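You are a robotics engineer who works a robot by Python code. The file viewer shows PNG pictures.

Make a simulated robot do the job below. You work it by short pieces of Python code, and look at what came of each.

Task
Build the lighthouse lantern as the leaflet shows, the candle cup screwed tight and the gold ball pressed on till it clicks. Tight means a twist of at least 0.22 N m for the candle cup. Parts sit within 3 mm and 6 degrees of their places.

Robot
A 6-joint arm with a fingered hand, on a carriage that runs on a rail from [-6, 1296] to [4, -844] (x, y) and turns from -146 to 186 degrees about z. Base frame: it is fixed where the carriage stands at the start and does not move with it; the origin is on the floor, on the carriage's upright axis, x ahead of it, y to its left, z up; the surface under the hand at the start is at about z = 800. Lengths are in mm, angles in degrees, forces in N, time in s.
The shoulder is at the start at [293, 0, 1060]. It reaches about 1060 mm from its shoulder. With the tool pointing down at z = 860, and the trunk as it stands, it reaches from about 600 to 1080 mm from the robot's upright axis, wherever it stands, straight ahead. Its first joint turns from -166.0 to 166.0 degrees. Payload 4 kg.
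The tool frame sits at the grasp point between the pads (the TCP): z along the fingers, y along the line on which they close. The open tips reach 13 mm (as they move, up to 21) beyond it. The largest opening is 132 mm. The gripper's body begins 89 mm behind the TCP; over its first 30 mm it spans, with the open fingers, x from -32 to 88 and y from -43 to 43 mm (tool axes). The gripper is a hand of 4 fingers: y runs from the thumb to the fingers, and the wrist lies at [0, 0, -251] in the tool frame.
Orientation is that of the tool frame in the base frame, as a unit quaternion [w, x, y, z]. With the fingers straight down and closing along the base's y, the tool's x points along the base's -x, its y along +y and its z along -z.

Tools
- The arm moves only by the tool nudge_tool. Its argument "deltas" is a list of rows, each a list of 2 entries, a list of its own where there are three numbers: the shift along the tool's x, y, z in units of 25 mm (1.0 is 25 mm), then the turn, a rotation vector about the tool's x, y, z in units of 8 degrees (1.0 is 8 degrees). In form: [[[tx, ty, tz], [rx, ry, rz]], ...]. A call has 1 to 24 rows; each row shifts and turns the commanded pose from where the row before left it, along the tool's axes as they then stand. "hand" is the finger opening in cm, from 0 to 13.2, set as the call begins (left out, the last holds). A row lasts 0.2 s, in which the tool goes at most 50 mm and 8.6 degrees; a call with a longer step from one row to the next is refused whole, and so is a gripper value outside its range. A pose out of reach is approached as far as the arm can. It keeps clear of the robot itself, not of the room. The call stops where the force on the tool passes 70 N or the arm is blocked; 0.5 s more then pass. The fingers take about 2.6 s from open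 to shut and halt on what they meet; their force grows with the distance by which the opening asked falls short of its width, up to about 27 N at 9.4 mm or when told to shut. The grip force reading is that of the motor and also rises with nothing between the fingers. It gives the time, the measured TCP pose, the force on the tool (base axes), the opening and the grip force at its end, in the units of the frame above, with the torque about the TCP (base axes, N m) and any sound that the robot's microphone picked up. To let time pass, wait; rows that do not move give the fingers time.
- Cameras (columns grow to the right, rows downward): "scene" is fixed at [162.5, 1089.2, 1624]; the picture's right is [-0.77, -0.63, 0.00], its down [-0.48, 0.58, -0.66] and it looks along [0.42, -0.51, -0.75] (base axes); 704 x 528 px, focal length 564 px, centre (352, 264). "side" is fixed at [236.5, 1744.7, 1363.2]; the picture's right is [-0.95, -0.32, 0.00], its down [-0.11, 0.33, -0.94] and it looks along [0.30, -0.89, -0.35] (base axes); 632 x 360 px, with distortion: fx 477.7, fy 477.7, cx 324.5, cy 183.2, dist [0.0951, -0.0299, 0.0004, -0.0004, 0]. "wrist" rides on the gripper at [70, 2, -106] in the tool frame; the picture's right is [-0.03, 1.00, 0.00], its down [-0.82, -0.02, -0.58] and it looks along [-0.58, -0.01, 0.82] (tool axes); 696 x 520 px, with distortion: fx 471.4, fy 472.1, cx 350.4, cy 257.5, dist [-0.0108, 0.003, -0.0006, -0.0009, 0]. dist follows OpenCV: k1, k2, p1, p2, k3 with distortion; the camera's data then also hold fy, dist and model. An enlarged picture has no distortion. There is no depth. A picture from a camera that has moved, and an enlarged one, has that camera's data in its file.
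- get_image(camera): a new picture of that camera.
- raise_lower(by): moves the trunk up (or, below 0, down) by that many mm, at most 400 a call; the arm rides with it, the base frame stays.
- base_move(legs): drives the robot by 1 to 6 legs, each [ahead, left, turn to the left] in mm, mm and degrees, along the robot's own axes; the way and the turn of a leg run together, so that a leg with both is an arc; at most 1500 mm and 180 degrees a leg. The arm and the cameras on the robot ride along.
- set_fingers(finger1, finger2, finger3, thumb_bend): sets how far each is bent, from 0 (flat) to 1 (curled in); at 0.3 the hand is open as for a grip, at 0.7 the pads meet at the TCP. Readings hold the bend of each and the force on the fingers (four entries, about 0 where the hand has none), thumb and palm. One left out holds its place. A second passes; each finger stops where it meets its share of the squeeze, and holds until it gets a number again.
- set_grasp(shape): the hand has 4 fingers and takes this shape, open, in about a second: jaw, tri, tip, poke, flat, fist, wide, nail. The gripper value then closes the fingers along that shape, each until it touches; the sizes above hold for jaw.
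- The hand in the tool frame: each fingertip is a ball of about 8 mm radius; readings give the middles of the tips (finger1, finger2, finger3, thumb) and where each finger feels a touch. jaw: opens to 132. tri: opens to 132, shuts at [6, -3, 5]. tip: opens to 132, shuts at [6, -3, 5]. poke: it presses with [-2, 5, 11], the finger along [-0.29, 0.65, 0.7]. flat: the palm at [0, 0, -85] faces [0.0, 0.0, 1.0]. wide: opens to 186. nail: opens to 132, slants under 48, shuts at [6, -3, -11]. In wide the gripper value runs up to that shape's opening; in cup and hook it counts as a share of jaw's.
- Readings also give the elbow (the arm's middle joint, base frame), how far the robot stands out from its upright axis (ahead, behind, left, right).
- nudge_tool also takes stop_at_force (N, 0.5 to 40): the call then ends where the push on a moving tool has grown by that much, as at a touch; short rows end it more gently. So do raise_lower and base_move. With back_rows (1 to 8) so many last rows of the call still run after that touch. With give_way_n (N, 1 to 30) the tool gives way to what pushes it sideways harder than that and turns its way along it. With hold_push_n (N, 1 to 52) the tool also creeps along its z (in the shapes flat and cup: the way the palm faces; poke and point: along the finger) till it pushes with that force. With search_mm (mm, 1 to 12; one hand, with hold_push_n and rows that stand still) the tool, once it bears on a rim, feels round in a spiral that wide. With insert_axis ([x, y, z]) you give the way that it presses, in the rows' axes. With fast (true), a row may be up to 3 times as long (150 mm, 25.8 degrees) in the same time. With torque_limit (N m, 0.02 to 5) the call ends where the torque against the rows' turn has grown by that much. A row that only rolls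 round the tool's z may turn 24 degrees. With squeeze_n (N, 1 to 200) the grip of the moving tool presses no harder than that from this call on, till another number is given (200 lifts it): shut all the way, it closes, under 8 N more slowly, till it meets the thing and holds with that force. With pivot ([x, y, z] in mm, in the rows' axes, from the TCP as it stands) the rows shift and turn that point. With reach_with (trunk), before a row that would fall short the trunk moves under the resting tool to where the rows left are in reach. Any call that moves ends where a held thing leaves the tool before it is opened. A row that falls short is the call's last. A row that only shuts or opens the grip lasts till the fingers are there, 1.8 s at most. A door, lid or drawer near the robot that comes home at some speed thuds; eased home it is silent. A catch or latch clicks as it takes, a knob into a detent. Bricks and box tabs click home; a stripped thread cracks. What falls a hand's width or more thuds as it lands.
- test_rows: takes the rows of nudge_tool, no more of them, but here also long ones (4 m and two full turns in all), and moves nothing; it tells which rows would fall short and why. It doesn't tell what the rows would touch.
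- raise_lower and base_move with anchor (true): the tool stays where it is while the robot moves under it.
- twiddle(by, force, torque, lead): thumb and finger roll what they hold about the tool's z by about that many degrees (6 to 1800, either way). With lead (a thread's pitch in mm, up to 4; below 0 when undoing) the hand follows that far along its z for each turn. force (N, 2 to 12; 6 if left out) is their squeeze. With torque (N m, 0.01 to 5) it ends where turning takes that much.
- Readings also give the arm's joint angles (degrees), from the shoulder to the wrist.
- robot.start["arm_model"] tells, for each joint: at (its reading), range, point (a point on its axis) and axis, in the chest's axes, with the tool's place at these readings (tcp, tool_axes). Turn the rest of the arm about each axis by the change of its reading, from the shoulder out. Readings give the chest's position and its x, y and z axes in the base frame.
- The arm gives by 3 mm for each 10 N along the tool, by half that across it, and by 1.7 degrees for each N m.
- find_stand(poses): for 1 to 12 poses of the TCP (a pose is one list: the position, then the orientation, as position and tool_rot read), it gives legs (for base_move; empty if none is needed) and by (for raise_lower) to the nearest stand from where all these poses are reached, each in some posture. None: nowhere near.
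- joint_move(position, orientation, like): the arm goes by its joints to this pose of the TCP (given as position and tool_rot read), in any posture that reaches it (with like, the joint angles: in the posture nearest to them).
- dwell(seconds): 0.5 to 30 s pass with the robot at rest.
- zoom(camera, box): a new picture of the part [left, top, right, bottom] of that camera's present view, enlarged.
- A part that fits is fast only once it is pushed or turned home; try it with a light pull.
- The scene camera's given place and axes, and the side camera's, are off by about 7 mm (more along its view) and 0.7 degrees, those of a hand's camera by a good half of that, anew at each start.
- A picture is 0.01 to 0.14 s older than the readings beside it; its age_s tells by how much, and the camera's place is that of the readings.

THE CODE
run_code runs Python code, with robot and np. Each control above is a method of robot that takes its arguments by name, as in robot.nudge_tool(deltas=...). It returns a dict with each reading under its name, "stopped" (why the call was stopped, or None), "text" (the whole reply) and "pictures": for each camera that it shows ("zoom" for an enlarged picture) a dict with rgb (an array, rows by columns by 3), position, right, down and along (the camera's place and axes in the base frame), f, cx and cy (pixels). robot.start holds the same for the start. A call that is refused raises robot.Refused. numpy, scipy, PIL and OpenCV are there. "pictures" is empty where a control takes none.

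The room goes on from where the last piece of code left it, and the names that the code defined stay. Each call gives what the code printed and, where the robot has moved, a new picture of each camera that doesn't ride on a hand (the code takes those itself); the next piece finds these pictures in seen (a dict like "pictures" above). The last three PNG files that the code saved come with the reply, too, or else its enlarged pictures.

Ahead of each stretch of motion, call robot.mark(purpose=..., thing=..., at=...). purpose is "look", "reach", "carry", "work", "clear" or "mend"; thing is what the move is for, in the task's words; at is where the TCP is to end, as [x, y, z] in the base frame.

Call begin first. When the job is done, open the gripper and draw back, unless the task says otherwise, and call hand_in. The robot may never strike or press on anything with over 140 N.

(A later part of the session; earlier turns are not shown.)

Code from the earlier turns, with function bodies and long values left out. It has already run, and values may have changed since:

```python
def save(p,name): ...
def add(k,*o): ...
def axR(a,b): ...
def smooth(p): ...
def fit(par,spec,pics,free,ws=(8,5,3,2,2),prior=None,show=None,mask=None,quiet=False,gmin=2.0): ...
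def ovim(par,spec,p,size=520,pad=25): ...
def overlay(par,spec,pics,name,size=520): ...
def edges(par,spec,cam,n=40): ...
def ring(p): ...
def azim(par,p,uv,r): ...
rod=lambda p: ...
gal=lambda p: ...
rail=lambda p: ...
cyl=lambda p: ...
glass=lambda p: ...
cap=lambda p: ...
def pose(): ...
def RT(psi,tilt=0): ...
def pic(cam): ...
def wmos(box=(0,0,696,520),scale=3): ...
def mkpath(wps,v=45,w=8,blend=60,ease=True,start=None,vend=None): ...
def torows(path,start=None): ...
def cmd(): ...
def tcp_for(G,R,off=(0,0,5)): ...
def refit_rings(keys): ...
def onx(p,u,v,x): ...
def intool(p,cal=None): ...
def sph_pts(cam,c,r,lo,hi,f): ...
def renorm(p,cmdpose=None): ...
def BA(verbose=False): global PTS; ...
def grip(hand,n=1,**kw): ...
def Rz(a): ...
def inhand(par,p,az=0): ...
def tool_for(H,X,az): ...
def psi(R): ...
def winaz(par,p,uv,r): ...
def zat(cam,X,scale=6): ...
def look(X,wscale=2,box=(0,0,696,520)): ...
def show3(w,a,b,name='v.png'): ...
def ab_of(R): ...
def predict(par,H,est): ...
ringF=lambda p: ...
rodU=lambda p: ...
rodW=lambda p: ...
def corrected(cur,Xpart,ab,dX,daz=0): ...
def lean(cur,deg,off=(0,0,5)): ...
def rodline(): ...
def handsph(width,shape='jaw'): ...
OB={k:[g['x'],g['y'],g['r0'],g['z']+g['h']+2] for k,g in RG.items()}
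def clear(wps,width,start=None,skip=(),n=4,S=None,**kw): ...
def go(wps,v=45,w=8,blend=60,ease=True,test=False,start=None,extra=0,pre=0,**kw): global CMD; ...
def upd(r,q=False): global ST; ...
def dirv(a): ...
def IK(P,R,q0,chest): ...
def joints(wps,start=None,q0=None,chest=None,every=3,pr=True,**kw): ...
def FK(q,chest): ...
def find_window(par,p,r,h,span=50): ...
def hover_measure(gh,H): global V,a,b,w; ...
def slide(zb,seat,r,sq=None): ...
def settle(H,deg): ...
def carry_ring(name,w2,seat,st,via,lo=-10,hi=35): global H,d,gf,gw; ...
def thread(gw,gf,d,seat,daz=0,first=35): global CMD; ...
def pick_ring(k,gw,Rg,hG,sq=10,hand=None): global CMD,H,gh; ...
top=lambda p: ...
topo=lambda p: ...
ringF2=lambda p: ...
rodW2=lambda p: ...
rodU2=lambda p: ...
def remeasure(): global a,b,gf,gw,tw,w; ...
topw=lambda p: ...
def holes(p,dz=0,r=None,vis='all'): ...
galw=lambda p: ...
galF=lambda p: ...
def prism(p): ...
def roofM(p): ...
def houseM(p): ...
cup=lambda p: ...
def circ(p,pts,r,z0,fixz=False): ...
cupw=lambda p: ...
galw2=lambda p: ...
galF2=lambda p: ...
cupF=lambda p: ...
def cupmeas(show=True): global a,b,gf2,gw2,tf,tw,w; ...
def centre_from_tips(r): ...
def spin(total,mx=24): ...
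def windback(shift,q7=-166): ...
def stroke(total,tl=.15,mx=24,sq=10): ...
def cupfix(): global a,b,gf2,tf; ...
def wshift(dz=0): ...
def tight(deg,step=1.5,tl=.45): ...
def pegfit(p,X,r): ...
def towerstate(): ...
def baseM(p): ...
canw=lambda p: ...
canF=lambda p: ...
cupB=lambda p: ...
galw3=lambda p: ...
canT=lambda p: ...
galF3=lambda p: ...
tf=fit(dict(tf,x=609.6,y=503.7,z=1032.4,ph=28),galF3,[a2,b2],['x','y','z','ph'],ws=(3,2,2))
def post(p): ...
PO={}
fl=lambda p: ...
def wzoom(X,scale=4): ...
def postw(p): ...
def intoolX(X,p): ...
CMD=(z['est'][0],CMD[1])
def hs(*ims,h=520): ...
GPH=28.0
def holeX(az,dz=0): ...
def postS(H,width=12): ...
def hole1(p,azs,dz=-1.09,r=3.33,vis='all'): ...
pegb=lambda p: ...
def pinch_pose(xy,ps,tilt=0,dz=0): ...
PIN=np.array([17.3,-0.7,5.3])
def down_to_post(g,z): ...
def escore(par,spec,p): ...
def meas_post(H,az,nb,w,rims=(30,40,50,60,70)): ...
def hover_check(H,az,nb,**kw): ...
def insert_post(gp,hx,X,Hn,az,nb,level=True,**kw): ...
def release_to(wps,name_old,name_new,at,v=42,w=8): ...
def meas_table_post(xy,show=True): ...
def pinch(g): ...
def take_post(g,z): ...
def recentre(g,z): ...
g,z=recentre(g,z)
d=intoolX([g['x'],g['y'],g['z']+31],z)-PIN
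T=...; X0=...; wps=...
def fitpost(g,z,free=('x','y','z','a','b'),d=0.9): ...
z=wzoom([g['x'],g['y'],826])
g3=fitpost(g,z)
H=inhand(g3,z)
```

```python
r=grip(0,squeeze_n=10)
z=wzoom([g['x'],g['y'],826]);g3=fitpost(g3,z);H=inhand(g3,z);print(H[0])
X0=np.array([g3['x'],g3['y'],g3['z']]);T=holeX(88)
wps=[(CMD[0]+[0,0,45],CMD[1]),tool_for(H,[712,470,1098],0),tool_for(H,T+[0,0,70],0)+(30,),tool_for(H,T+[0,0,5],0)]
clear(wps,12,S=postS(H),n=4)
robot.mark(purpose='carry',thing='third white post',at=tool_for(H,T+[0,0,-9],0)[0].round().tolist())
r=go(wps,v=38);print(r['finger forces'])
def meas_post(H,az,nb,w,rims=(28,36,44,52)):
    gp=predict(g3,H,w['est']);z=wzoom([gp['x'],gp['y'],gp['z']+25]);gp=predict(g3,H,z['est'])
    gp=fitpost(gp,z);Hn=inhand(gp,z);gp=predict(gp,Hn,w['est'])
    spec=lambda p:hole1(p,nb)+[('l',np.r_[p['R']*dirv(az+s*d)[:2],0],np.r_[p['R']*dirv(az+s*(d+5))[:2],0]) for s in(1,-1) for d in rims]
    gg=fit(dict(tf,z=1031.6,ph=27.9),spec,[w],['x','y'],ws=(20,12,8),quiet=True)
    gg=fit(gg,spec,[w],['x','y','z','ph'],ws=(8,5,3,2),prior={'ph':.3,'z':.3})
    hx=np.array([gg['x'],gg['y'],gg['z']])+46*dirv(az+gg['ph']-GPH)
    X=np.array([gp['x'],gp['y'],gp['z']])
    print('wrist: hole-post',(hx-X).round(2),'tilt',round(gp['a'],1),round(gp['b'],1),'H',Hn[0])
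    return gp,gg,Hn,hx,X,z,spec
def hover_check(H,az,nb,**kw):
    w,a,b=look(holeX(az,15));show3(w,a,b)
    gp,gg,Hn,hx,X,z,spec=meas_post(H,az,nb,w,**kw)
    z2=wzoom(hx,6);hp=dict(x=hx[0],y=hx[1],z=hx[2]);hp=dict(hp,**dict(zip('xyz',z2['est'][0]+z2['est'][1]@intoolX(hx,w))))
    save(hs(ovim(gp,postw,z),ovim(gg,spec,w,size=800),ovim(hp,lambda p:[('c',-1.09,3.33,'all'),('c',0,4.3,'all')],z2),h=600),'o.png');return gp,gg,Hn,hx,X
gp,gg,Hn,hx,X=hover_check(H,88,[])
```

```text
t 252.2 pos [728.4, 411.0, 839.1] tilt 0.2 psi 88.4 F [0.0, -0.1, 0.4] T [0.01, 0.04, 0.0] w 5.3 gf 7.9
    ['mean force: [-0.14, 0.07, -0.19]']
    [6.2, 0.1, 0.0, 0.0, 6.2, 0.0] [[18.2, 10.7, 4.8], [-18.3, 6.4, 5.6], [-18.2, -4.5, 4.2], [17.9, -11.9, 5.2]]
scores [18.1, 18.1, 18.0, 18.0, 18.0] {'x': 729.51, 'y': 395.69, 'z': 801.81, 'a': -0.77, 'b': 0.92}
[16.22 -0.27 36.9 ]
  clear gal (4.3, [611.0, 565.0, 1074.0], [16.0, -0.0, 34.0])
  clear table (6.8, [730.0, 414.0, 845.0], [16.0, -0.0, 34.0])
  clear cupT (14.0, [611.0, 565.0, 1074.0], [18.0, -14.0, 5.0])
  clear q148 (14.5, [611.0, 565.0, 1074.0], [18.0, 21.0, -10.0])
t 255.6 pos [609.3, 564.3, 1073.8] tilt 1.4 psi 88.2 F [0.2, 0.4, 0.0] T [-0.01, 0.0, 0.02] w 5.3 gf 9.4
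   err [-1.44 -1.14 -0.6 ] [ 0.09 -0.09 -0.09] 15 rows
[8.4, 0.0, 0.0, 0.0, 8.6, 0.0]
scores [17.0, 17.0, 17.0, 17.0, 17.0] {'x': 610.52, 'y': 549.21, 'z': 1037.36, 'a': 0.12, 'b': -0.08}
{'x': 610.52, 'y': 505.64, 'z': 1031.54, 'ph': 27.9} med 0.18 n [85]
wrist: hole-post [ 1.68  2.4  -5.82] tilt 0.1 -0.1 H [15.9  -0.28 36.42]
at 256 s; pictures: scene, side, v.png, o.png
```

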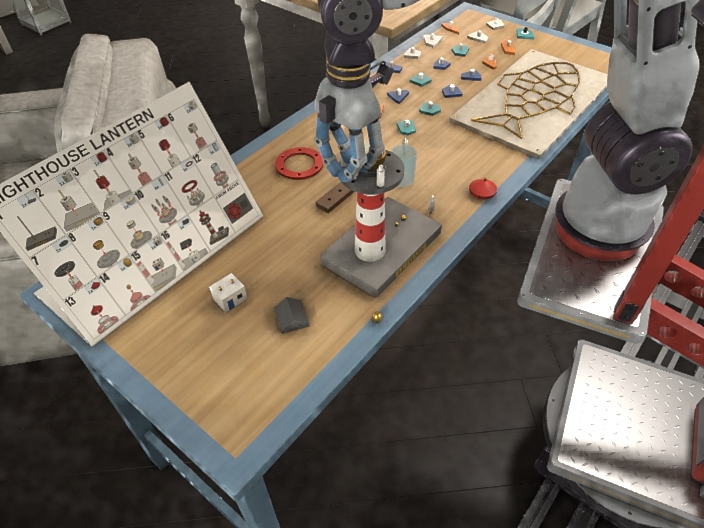

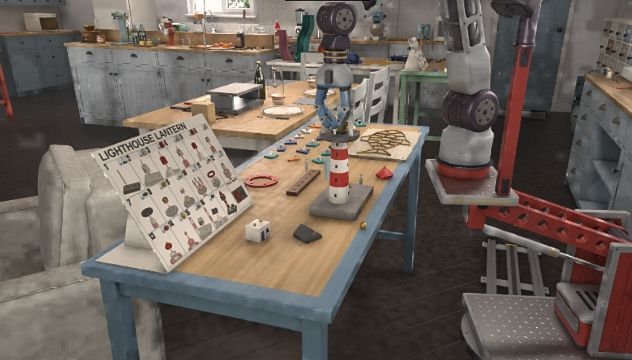

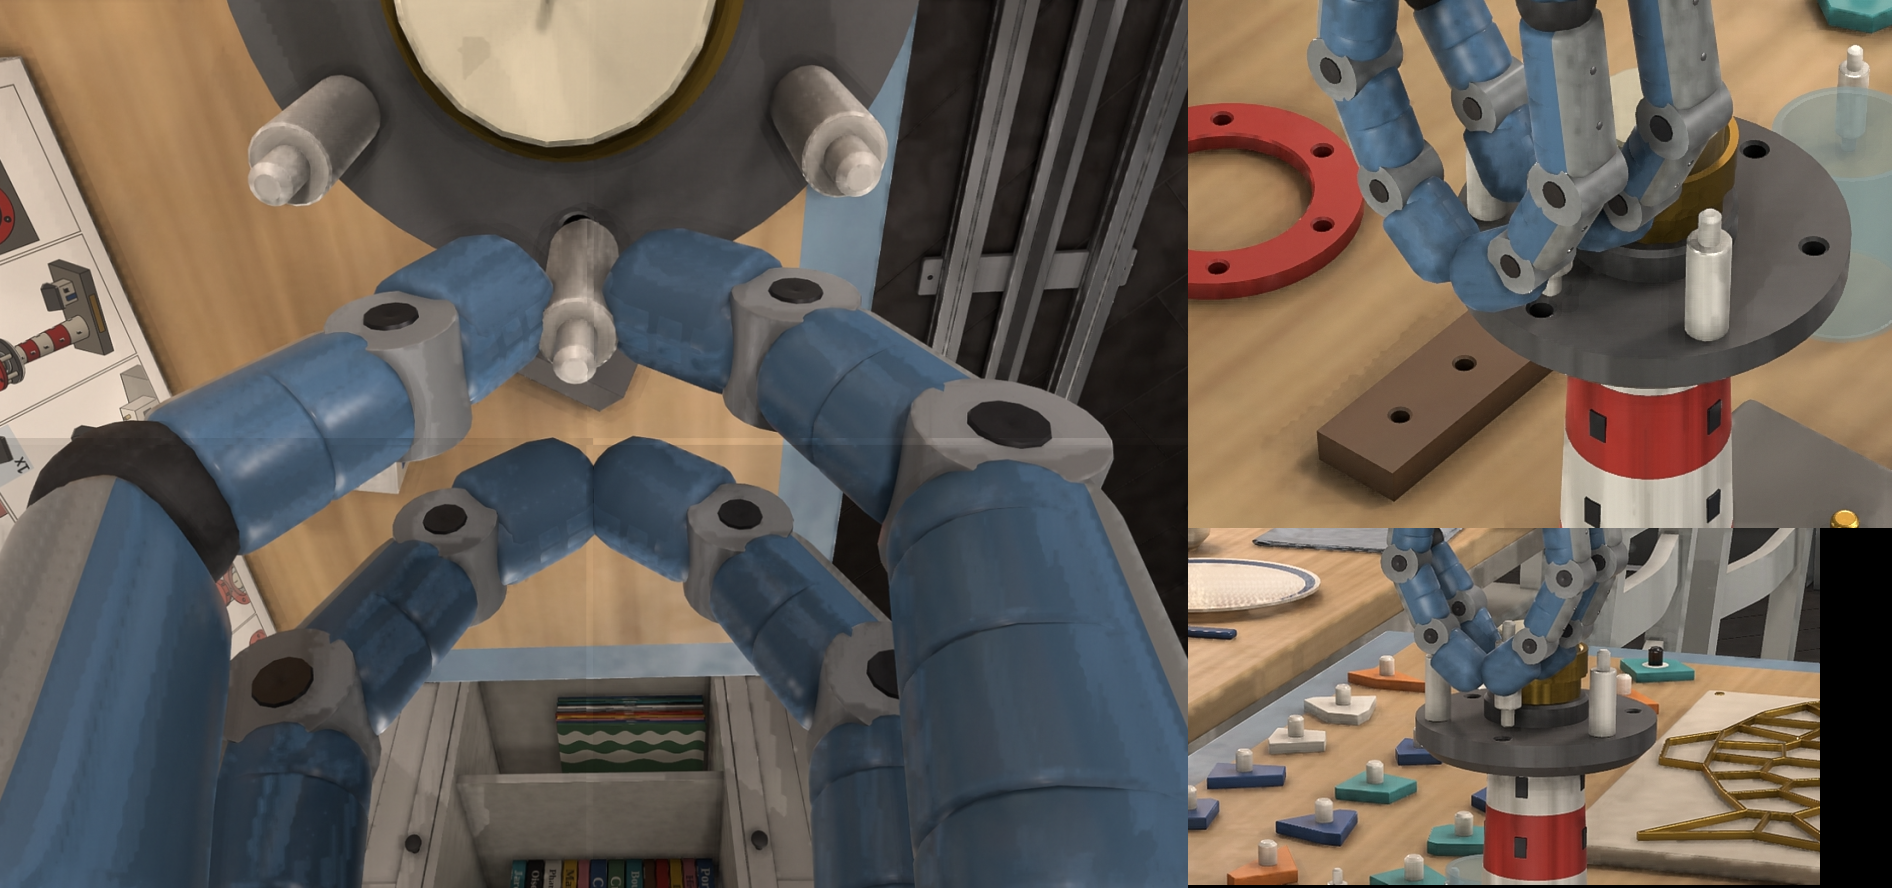

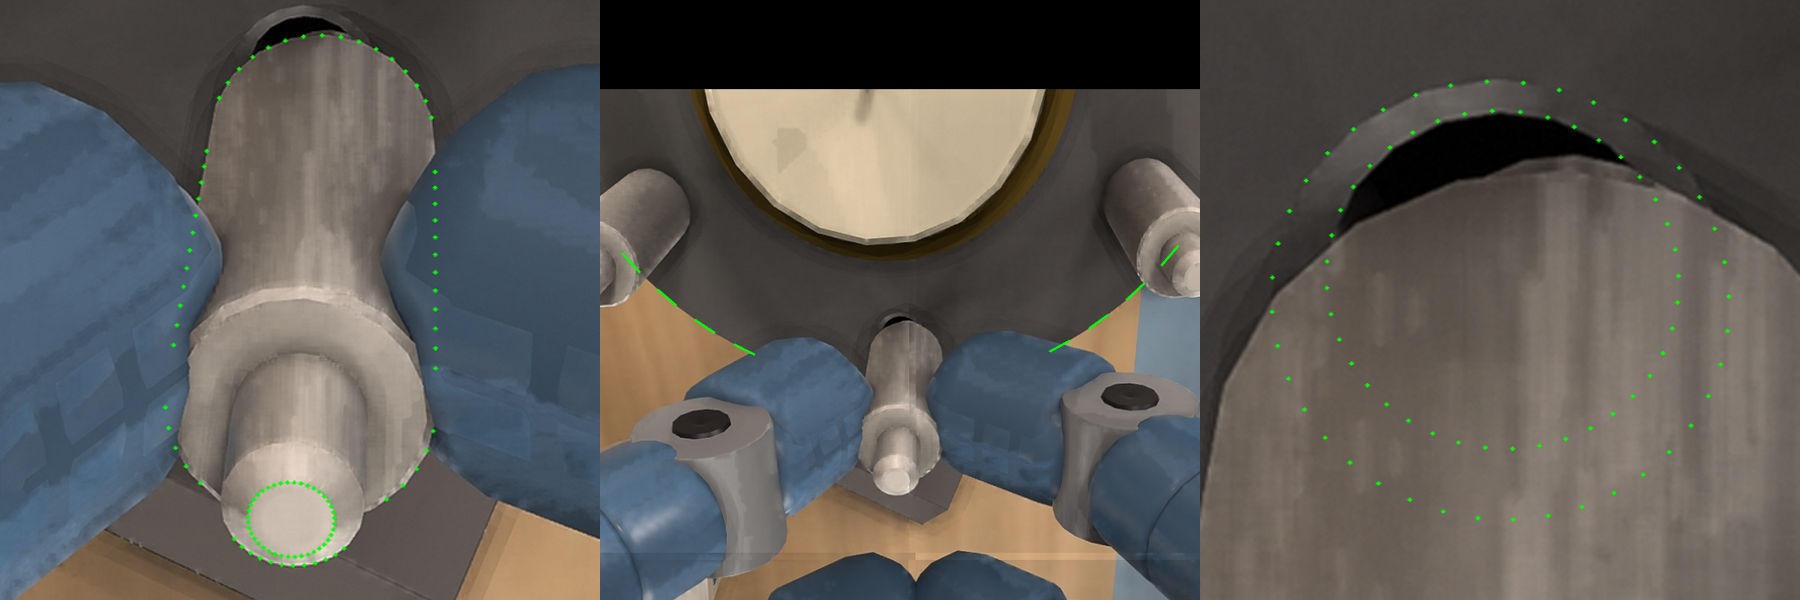

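```python
gp,gg,Hn,hx,X=insert_post(gp,hx,X,Hn,88,[])
```

```text
t 257.3 pos [610.0, 565.1, 1060.6] tilt 1.3 psi 88.0 F [-0.8, -0.2, 1.0] T [-0.02, -0.01, -0.01] w 5.8 gf 10.0
    ["stopped in row 5: the force on the tool changed by as much as was asked; the commanded pose now lies on the row's line, as far along as the tool got"]
[9.8, 0.0, 0.0, 0.0, 8.9, 0.0]
scores [16.8, 16.8, 16.8, 16.8, 16.8] {'x': 610.23, 'y': 550.17, 'z': 1023.72, 'a': -0.33, 'b': 0.84}
{'x': 608.31, 'y': 504.85, 'z': 1031.58, 'ph': 27.9} med 0.19 n [67]
wrist: hole-post [-0.23  0.65  7.85] tilt -0.3 0.8 H [16.01  0.42 36.26]
at 257 s; pictures: scene, side, v.png, o.png
```

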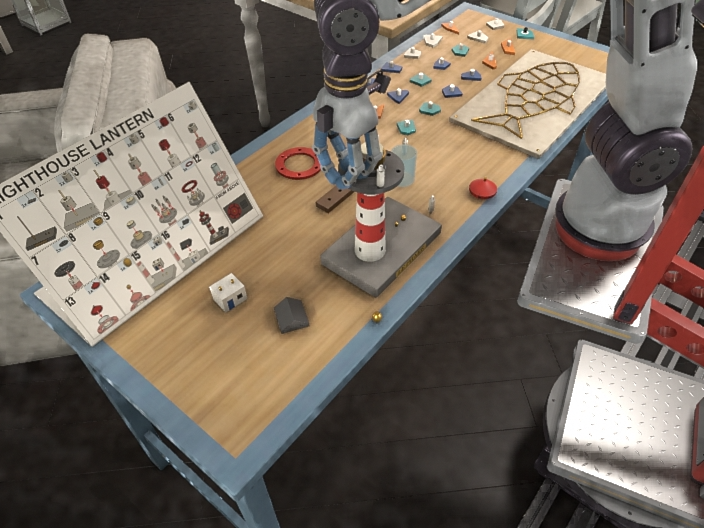

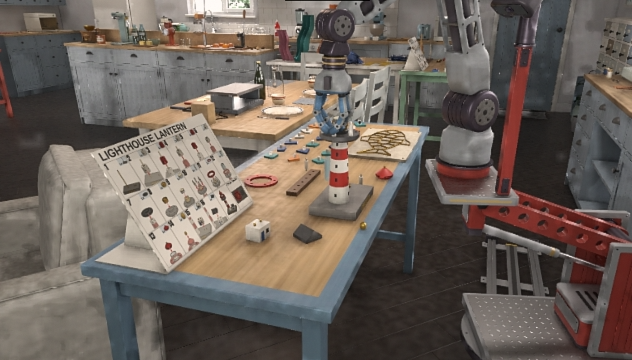

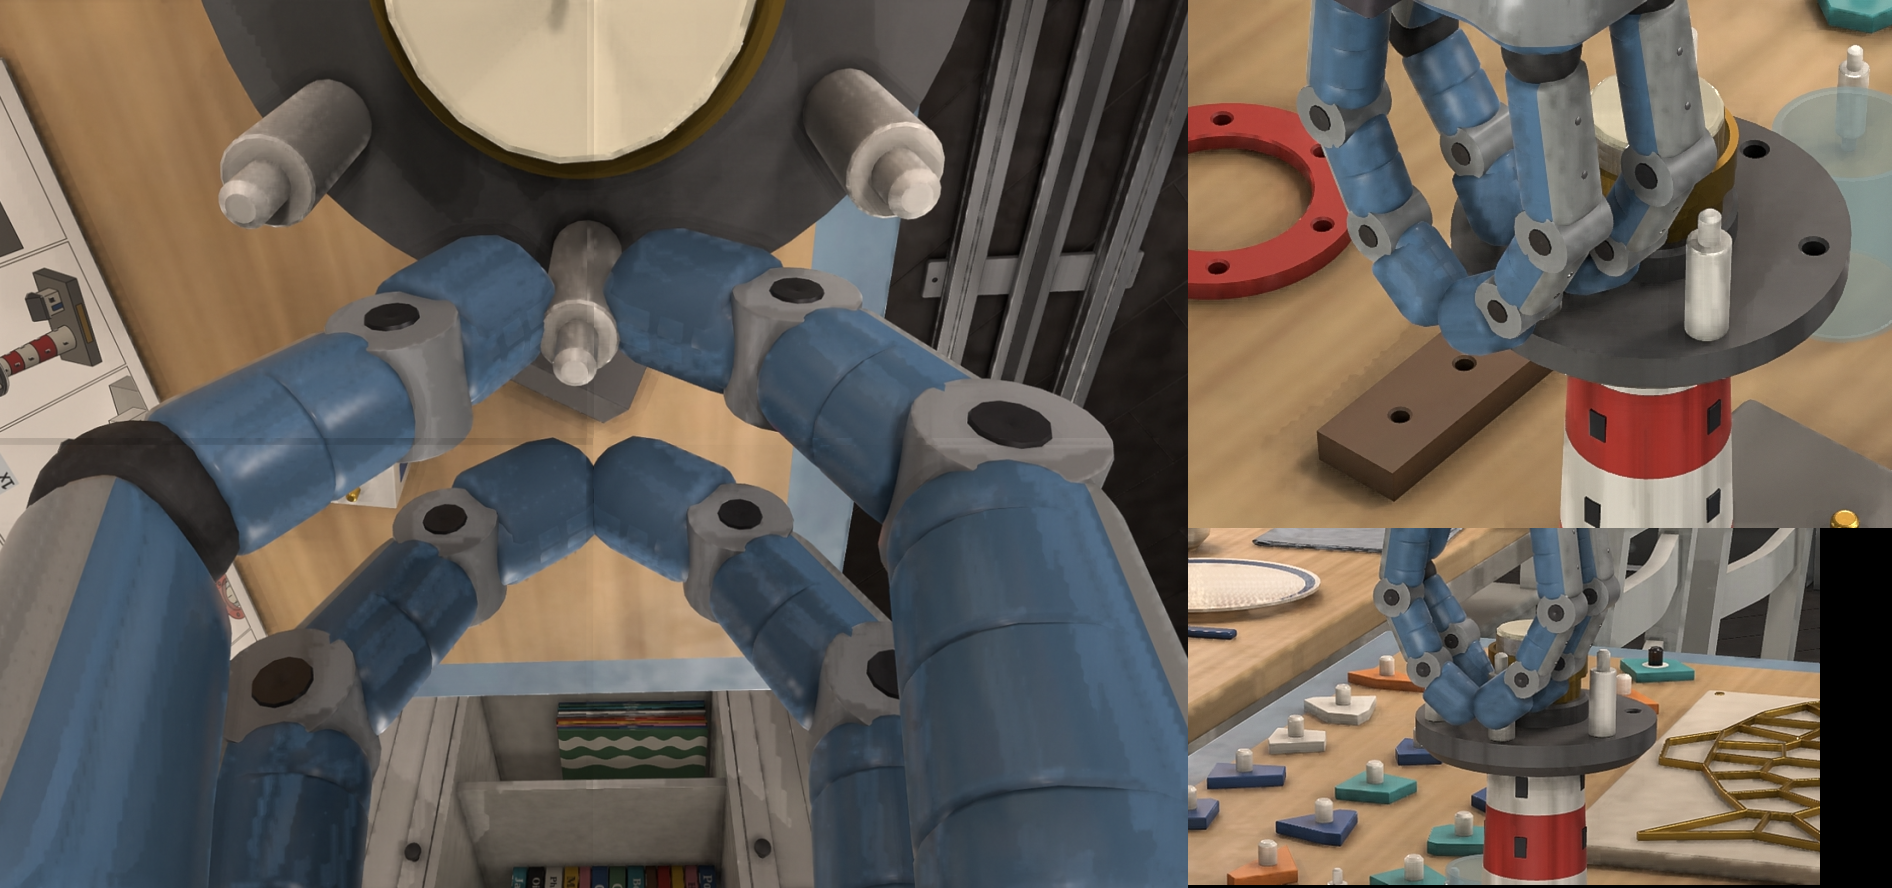

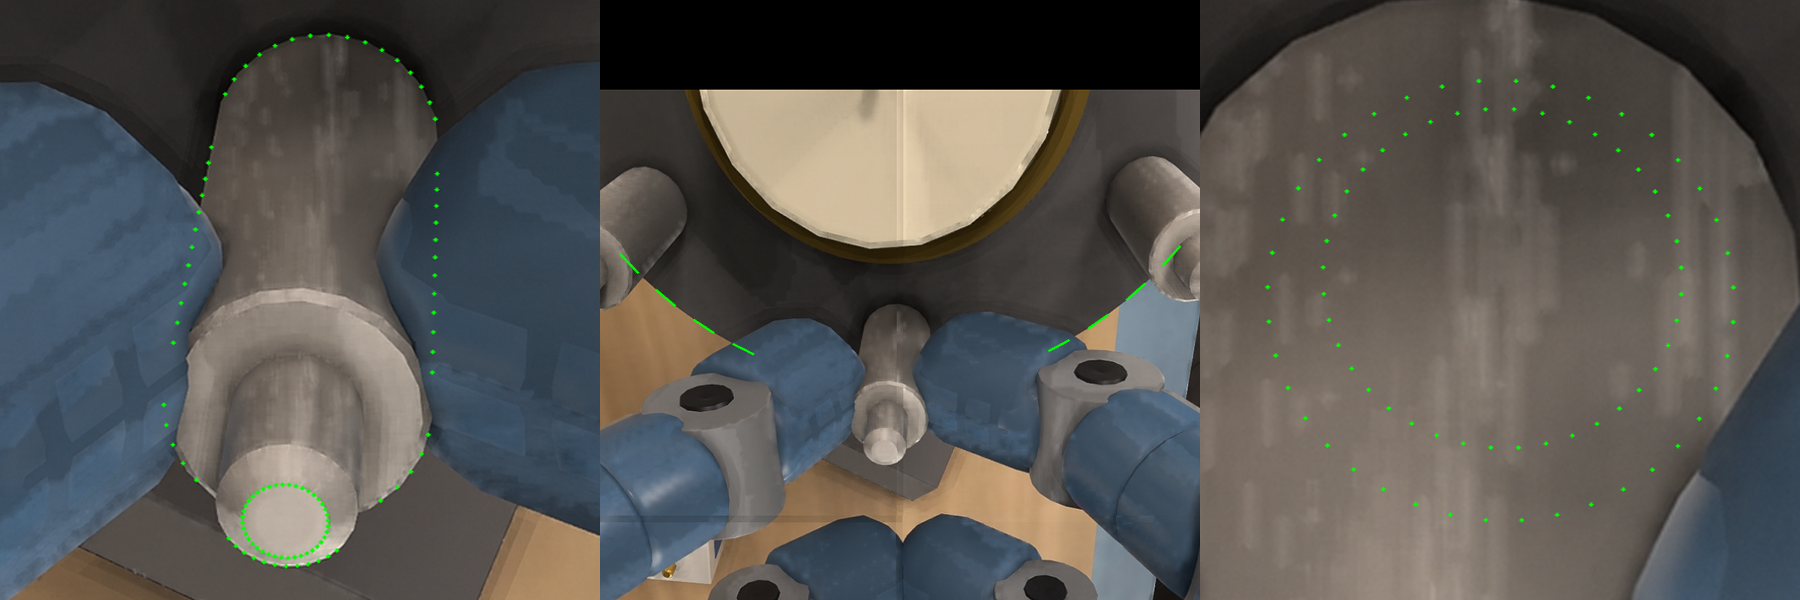

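```python
OB['q88']=[*holeX(88)[:2],6,1071,1032]
p1=[PO['p1']['x'],PO['p1']['y']];P,R=CMD
wps=[(P+[0,0,62],R,25),(np.array([720,420,1122]),RT(40)),pinch_pose(p1,-28,0,130),pinch_pose(p1,-32,0,32)]
clear(wps+[pinch_pose(p1,-32,0,0)],26,skip=('p1',),n=7);joints(wps);t=go(wps,test=True);print(t)
assert 'every row' in t
r=release_to(wps,'third white post','fourth white post',pinch_pose(p1,-32)[0],v=44,w=8.3)
g,z=meas_table_post(p1)
```

```text
clear q88 (4.1, [610.0, 565.0, 1072.0], [18.0, -21.0, 5.0])
  clear q148 (7.0, [610.0, 565.0, 1067.0], [18.0, 28.0, -10.0])
  clear q28 (9.4, [610.0, 565.0, 1067.0], [18.0, -28.0, -10.0])
  clear cupT (15.6, [610.0, 565.0, 1067.0], [18.0, -21.0, 5.0])
  clear gal (18.4, [610.0, 565.0, 1067.0], [18.0, 21.0, 5.0])
  clear candle (19.6, [610.0, 565.0, 1078.0], [18.0, -21.0, 5.0])
  clear boss (20.6, [610.0, 565.0, 1067.0], [18.0, -21.0, 5.0])
 min [ -32.    9.    0.  101.   -0.   40. -131.    0.] max [ 16.  36.   0. 106.  -0.  68. -59.   0.] step [2. 2. 0. 2. 0. 3. 3.] end [ 16.  36.   0. 104.  -0.  40. -59.]
20 rows: every row is in reach
t 258.7 pos [610.2, 565.1, 1060.3] tilt 1.5 psi 88.0 F [0.2, 0.1, -0.5] T [-0.01, 0.03, -0.02] w 27.2 gf 0.0
    ['mean force: [-0.15, -0.09, 0.71]']
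    [0.0, 0.0, 0.1, 0.0, 0.0, 0.0] [[18.8, 20.9, 4.6], [-18.0, 20.8, 5.3], [-18.0, -20.3, 5.4], [17.4, -21.1, 5.2]]
t 262.9 pos [838.3, 203.2, 868.3] tilt 0.2 psi -32.2 F [0.3, -0.2, 0.5] T [0.0, 0.0, -0.01] w 27.5 gf 0.0
   err [ 2.25  0.28 -1.  ] [ 0.14  0.08 -0.16] 19 rows
scores [22.9, 22.9, 22.9, 22.9, 22.9] {'x': 818.24, 'y': 210.38, 'z': 802.04, 'a': 0.0, 'b': 0.0}
pinch pt in tool [20.42 -4.18 35.54]
at 263 s; pictures: scene, side, o.png
```

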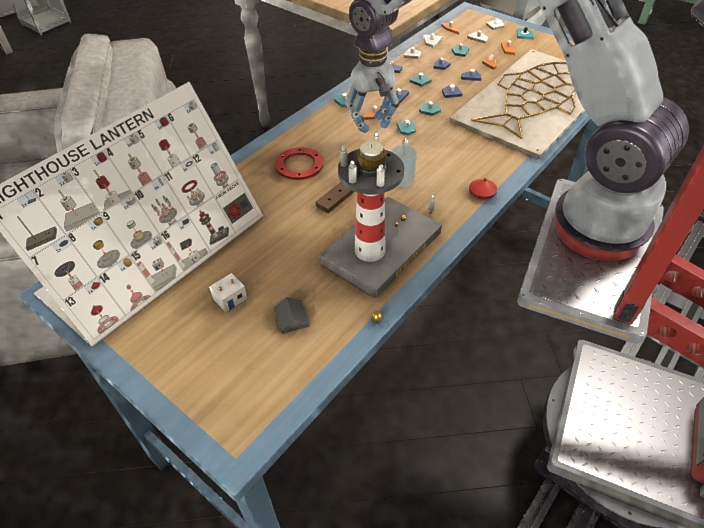

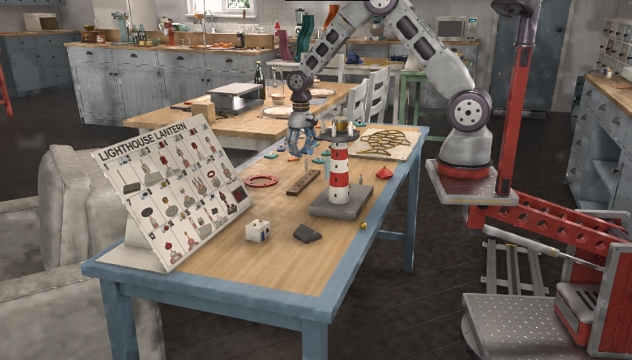

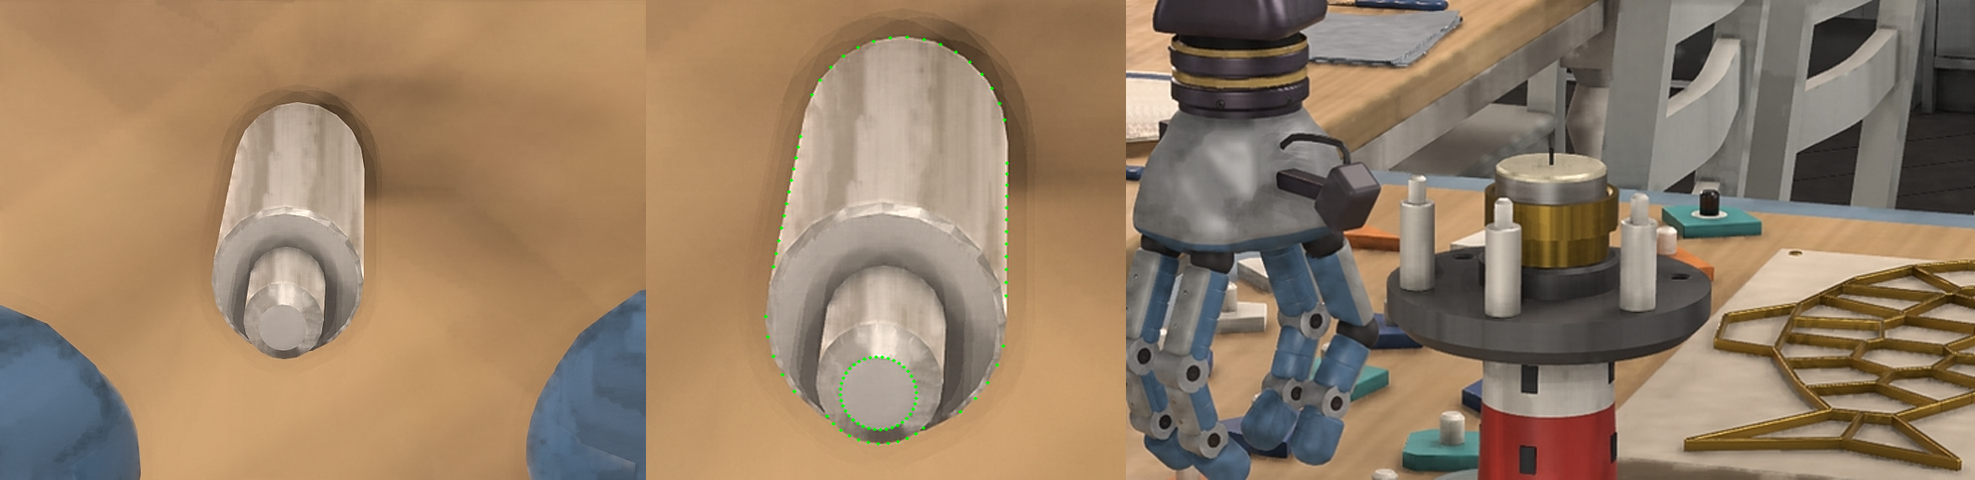

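```python
def pinch(g):
    r=grip(0,squeeze_n=6);r=grip(0,squeeze_n=10)
    z=wzoom([g['x'],g['y'],826]);g3=fitpost(g,z);H=inhand(g3,z);print('H',H[0])
    save(hs(z['rgb'],ovim(g3,postw,z)),'o.png');return g3,H
def take_post(g,z):
    g,z=down_to_post(g,z);d=intoolX([g['x'],g['y'],g['z']+31],z)-PIN
    if abs(d[0])>1.6 or abs(d[1])>1.8:
        g,z=recentre(g,z);d=intoolX([g['x'],g['y'],g['z']+31],z)-PIN
    assert abs(d[0])<1.6 and abs(d[1])<1.8,d
    return (g,z)+pinch(g)
g,z,g3,H=take_post(g,z);OB.pop('p1',None)
T=holeX(-32)
wps=[(CMD[0]+[0,0,55],CMD[1]),tool_for(H,[700,405,1088],0),tool_for(H,T+[0,0,62],0)+(30,),tool_for(H,T+[0,0,5],0)]
clear(wps,12,S=postS(H),n=6);joints(wps)
```

```text
t 264.2 pos [835.0, 201.7, 839.9] tilt 0.2 psi -32.0 F [0.1, -0.4, 0.3] T [0.01, 0.0, 0.0] w 27.5 gf 0.1
   err [ 3.5  -0.04  0.84] [ 0.14  0.08 -0.05] 5 rows
scores [22.1, 22.1, 22.1, 22.1, 22.1] {'x': 819.08, 'y': 211.33, 'z': 801.72, 'a': 0.0, 'b': 0.0}
pinch pt in tool [17.28 -0.03  6.62]
t 265.7 pos [835.0, 201.8, 839.8] tilt 0.2 psi -32.0 F [0.6, 0.7, -0.5] T [-0.01, 0.04, 0.02] w 7.6 gf 0.0
    ['mean force: [-0.09, 0.03, 0.11]']
    [0.1, 0.0, 0.1, 0.0, 0.0, 0.0] [[17.9, 15.3, 4.9], [-18.0, 6.3, 4.4], [-17.9, -7.7, 5.0], [17.9, -14.0, 5.0]]
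t 266.5 pos [835.0, 201.8, 839.8] tilt 0.2 psi -32.0 F [0.2, 0.6, -0.8] T [0.0, 0.01, 0.0] w 7.0 gf 10.0
    ['mean force: [-0.27, -0.46, 0.26]']
    [6.3, 0.0, 0.1, 0.0, 6.4, 0.0] [[18.5, 11.8, 4.0], [-17.6, 5.4, 4.7], [-17.7, -4.6, 4.7], [18.2, -11.7, 4.5]]
scores [19.6, 13.1, 11.5, 11.2, 10.7] {'x': 819.55, 'y': 211.14, 'z': 803.41, 'a': 0.88, 'b': 0.63}
H [16.69  0.01 35.86]
  clear gal (4.3, [662.0, 471.0, 1073.0], [17.0, -0.0, 33.0])
  clear table (8.1, [831.0, 202.0, 845.0], [17.0, -0.0, 33.0])
  clear cupT (13.7, [662.0, 471.0, 1073.0], [18.0, -14.0, 5.0])
  clear q28 (15.0, [662.0, 471.0, 1073.0], [18.0, 21.0, -10.0])
  clear boss (16.9, [662.0, 471.0, 1073.0], [16.0, -0.0, 22.0])
  clear candle (17.6, [662.0, 471.0, 1073.0], [18.0, -14.0, 5.0])
 min [-20.   7.   0. 103.  -1.  39. -59.   0.] max [ 16.  36.   0. 109.  -0.  69. -23.   0.] step [3. 2. 0. 2. 0. 3. 3.] end [-20.  10.   0. 109.  -1.  61. -23.]
at 267 s; pictures: scene, side, o.png
```

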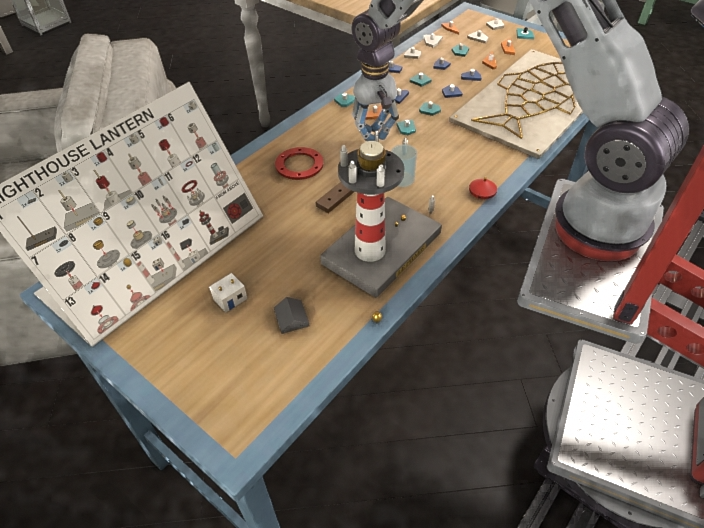

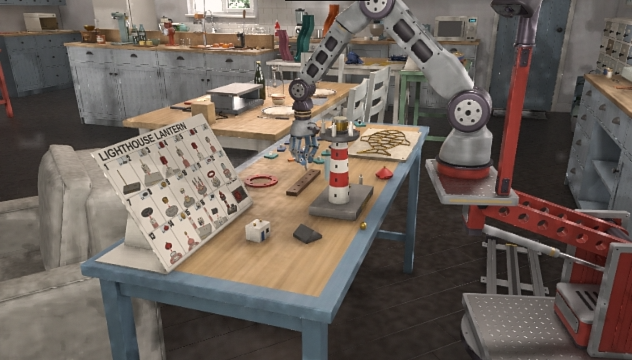

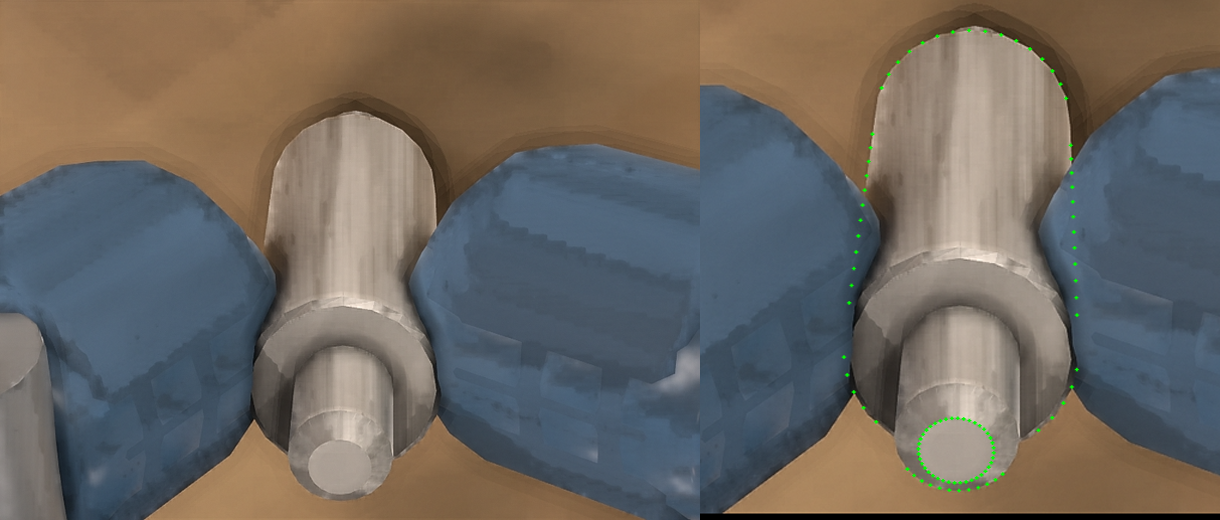

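```python
robot.mark(purpose='carry',thing='fourth white post',at=tool_for(H,T+[0,0,-9],0)[0].round().tolist())
r=go(wps,v=40);print(r['finger forces'])
gp,gg,Hn,hx,X=hover_check(H,-32,[-92])
```

```text
t 270.2 pos [664.5, 471.1, 1073.2] tilt 0.6 psi -32.2 F [0.3, 0.0, -0.9] T [-0.01, 0.03, -0.04] w 4.7 gf 9.9
   err [ 2.08  0.17 -0.2 ] [ 0.2   0.21 -0.09] 15 rows
[7.6, 0.1, 0.1, 0.0, 7.5, 0.0]
scores [19.0, 19.0, 19.0, 19.0, 19.0] {'x': 650.97, 'y': 480.02, 'z': 1036.5, 'a': 0.98, 'b': -0.05}
{'x': 608.92, 'y': 503.59, 'z': 1032.32, 'ph': 27.8} med 0.15 n [105]
wrist: hole-post [-3.12 -0.94 -4.18] tilt 1.0 -0.1 H [16.46  1.   36.33]
at 270 s; pictures: scene, side, v.png, o.png
```

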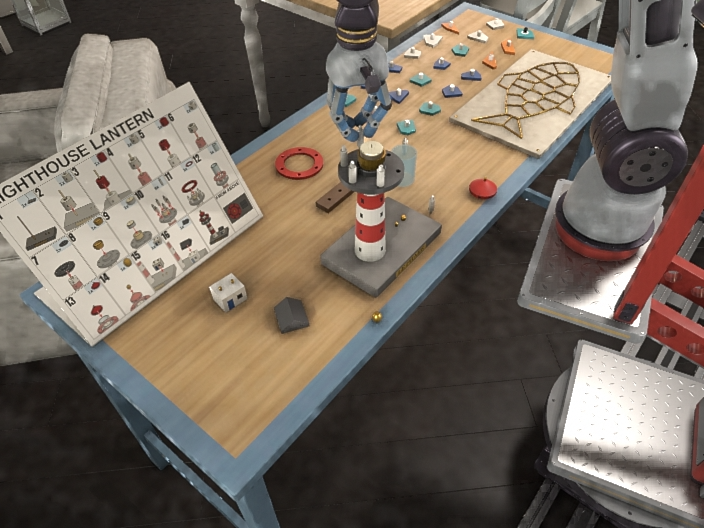

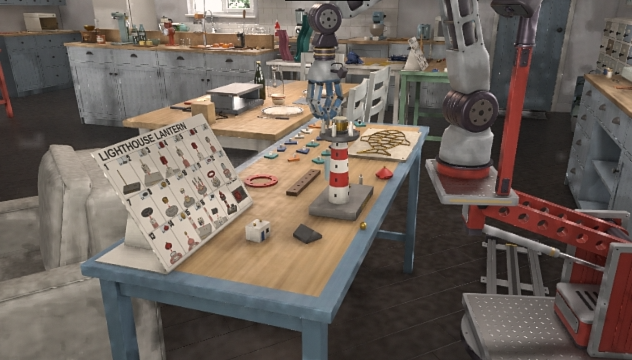

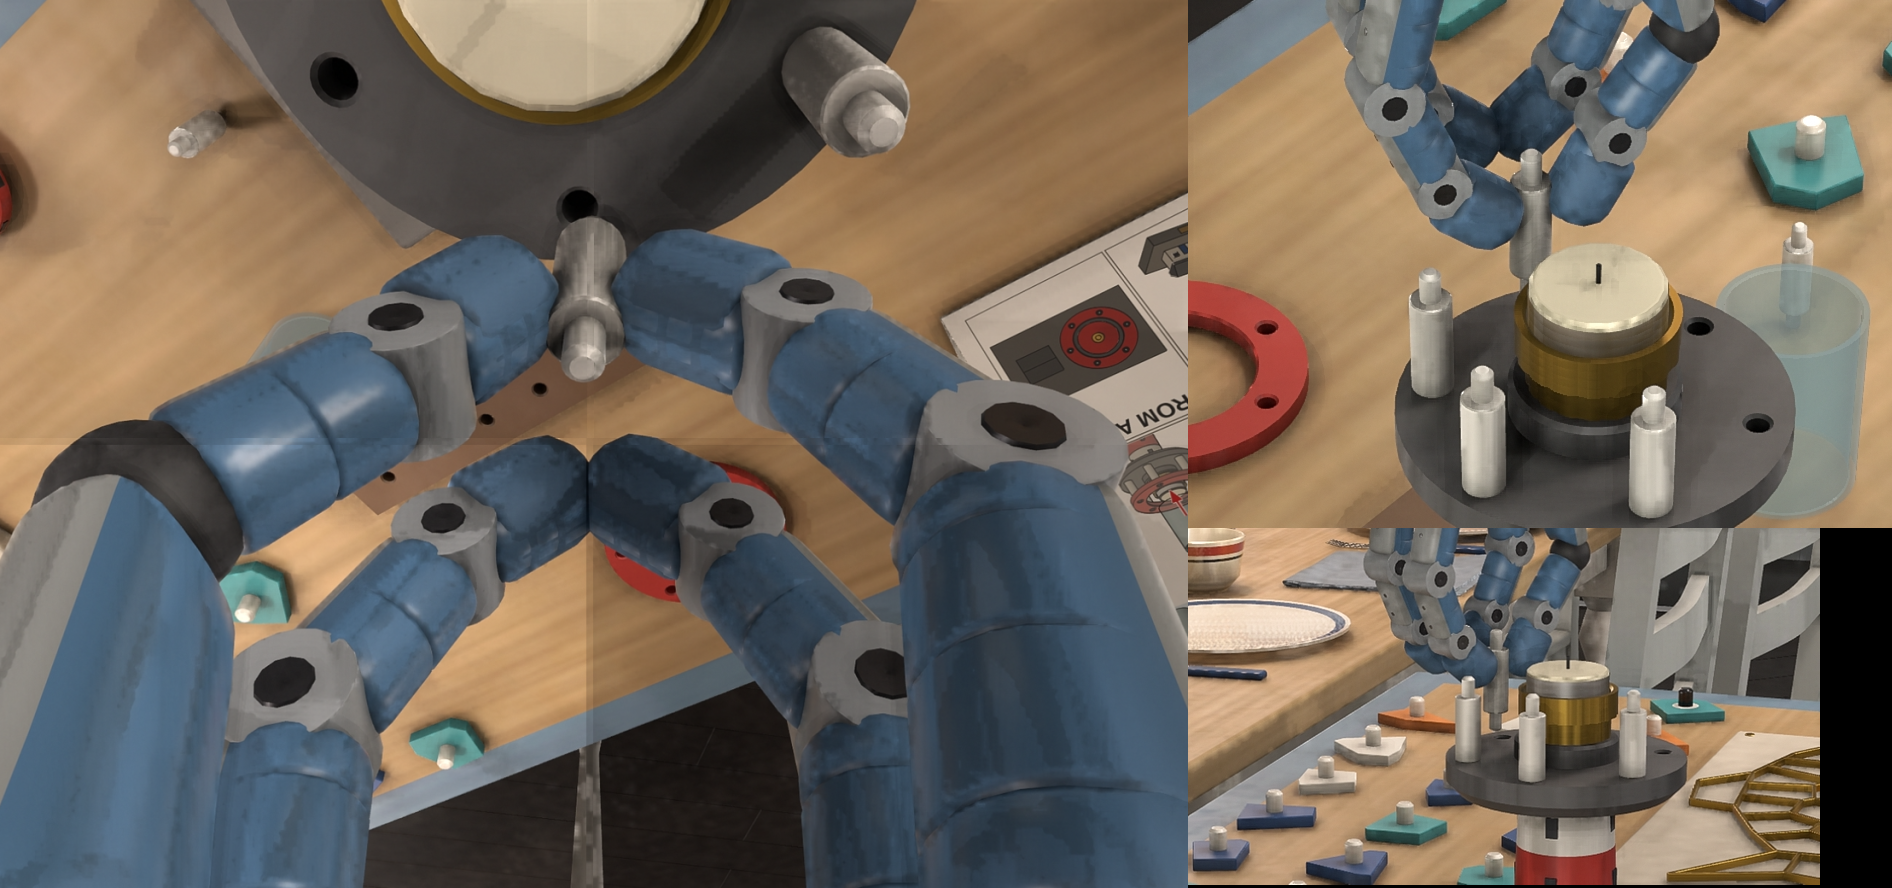

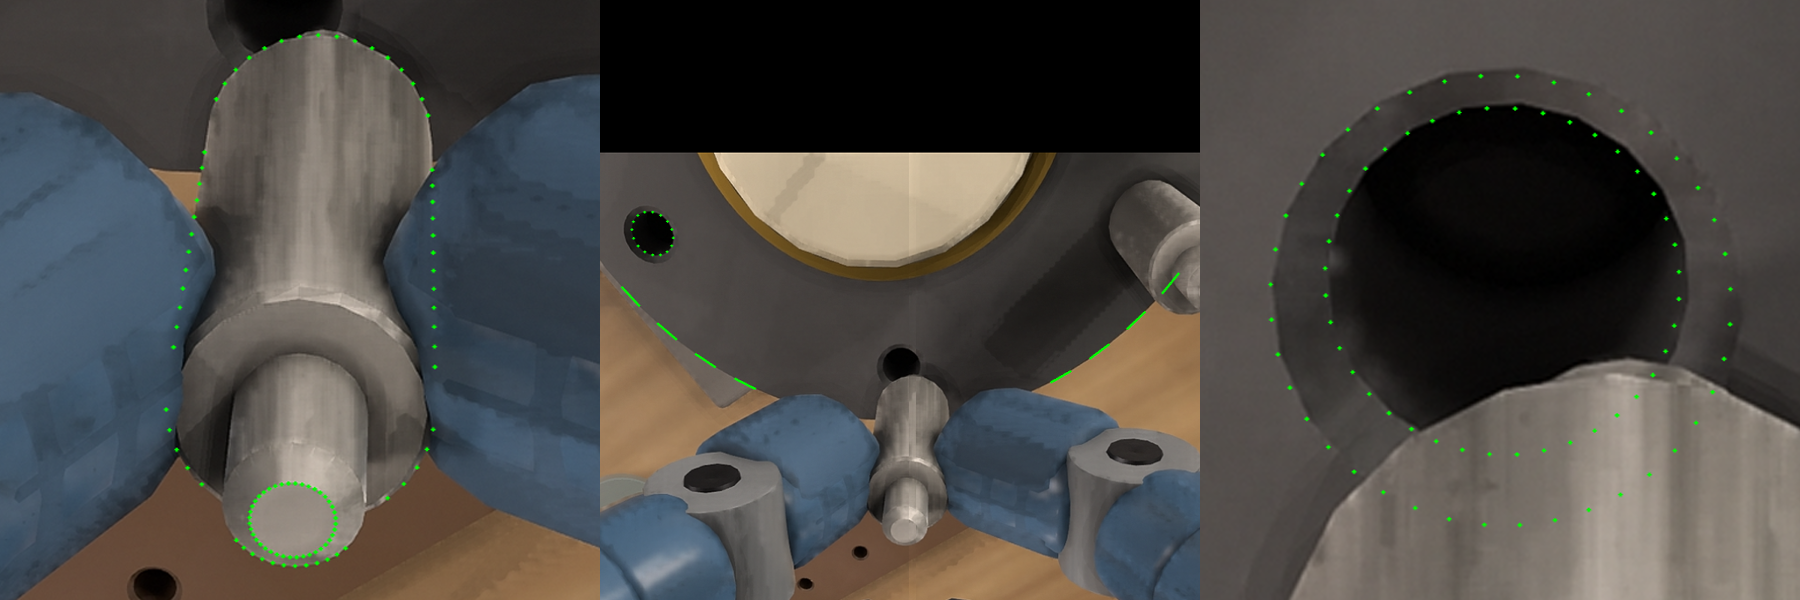

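```python
gp,gg,Hn,hx,X=insert_post(gp,hx,X,Hn,-32,[-92])
```

```text
t 272.0 pos [661.3, 468.6, 1058.8] tilt 0.6 psi -32.2 F [-0.2, -0.4, 1.4] T [-0.01, -0.02, 0.01] w 4.7 gf 10.3
    ["stopped in row 5: the force on the tool changed by as much as was asked; the commanded pose now lies on the row's line, as far along as the tool got"]
[8.2, 0.0, 0.1, 0.0, 8.1, 0.1]
scores [19.0, 19.0, 19.0, 19.0, 19.0] {'x': 648.76, 'y': 477.77, 'z': 1023.34, 'a': 0.5, 'b': -0.09}
{'x': 609.73, 'y': 502.09, 'z': 1031.52, 'ph': 27.86} med 0.16 n [95]
wrist: hole-post [-0.08 -0.15  8.19] tilt 0.5 -0.1 H [16.18  0.7  35.86]
at 272 s; pictures: scene, side, v.png, o.png
```

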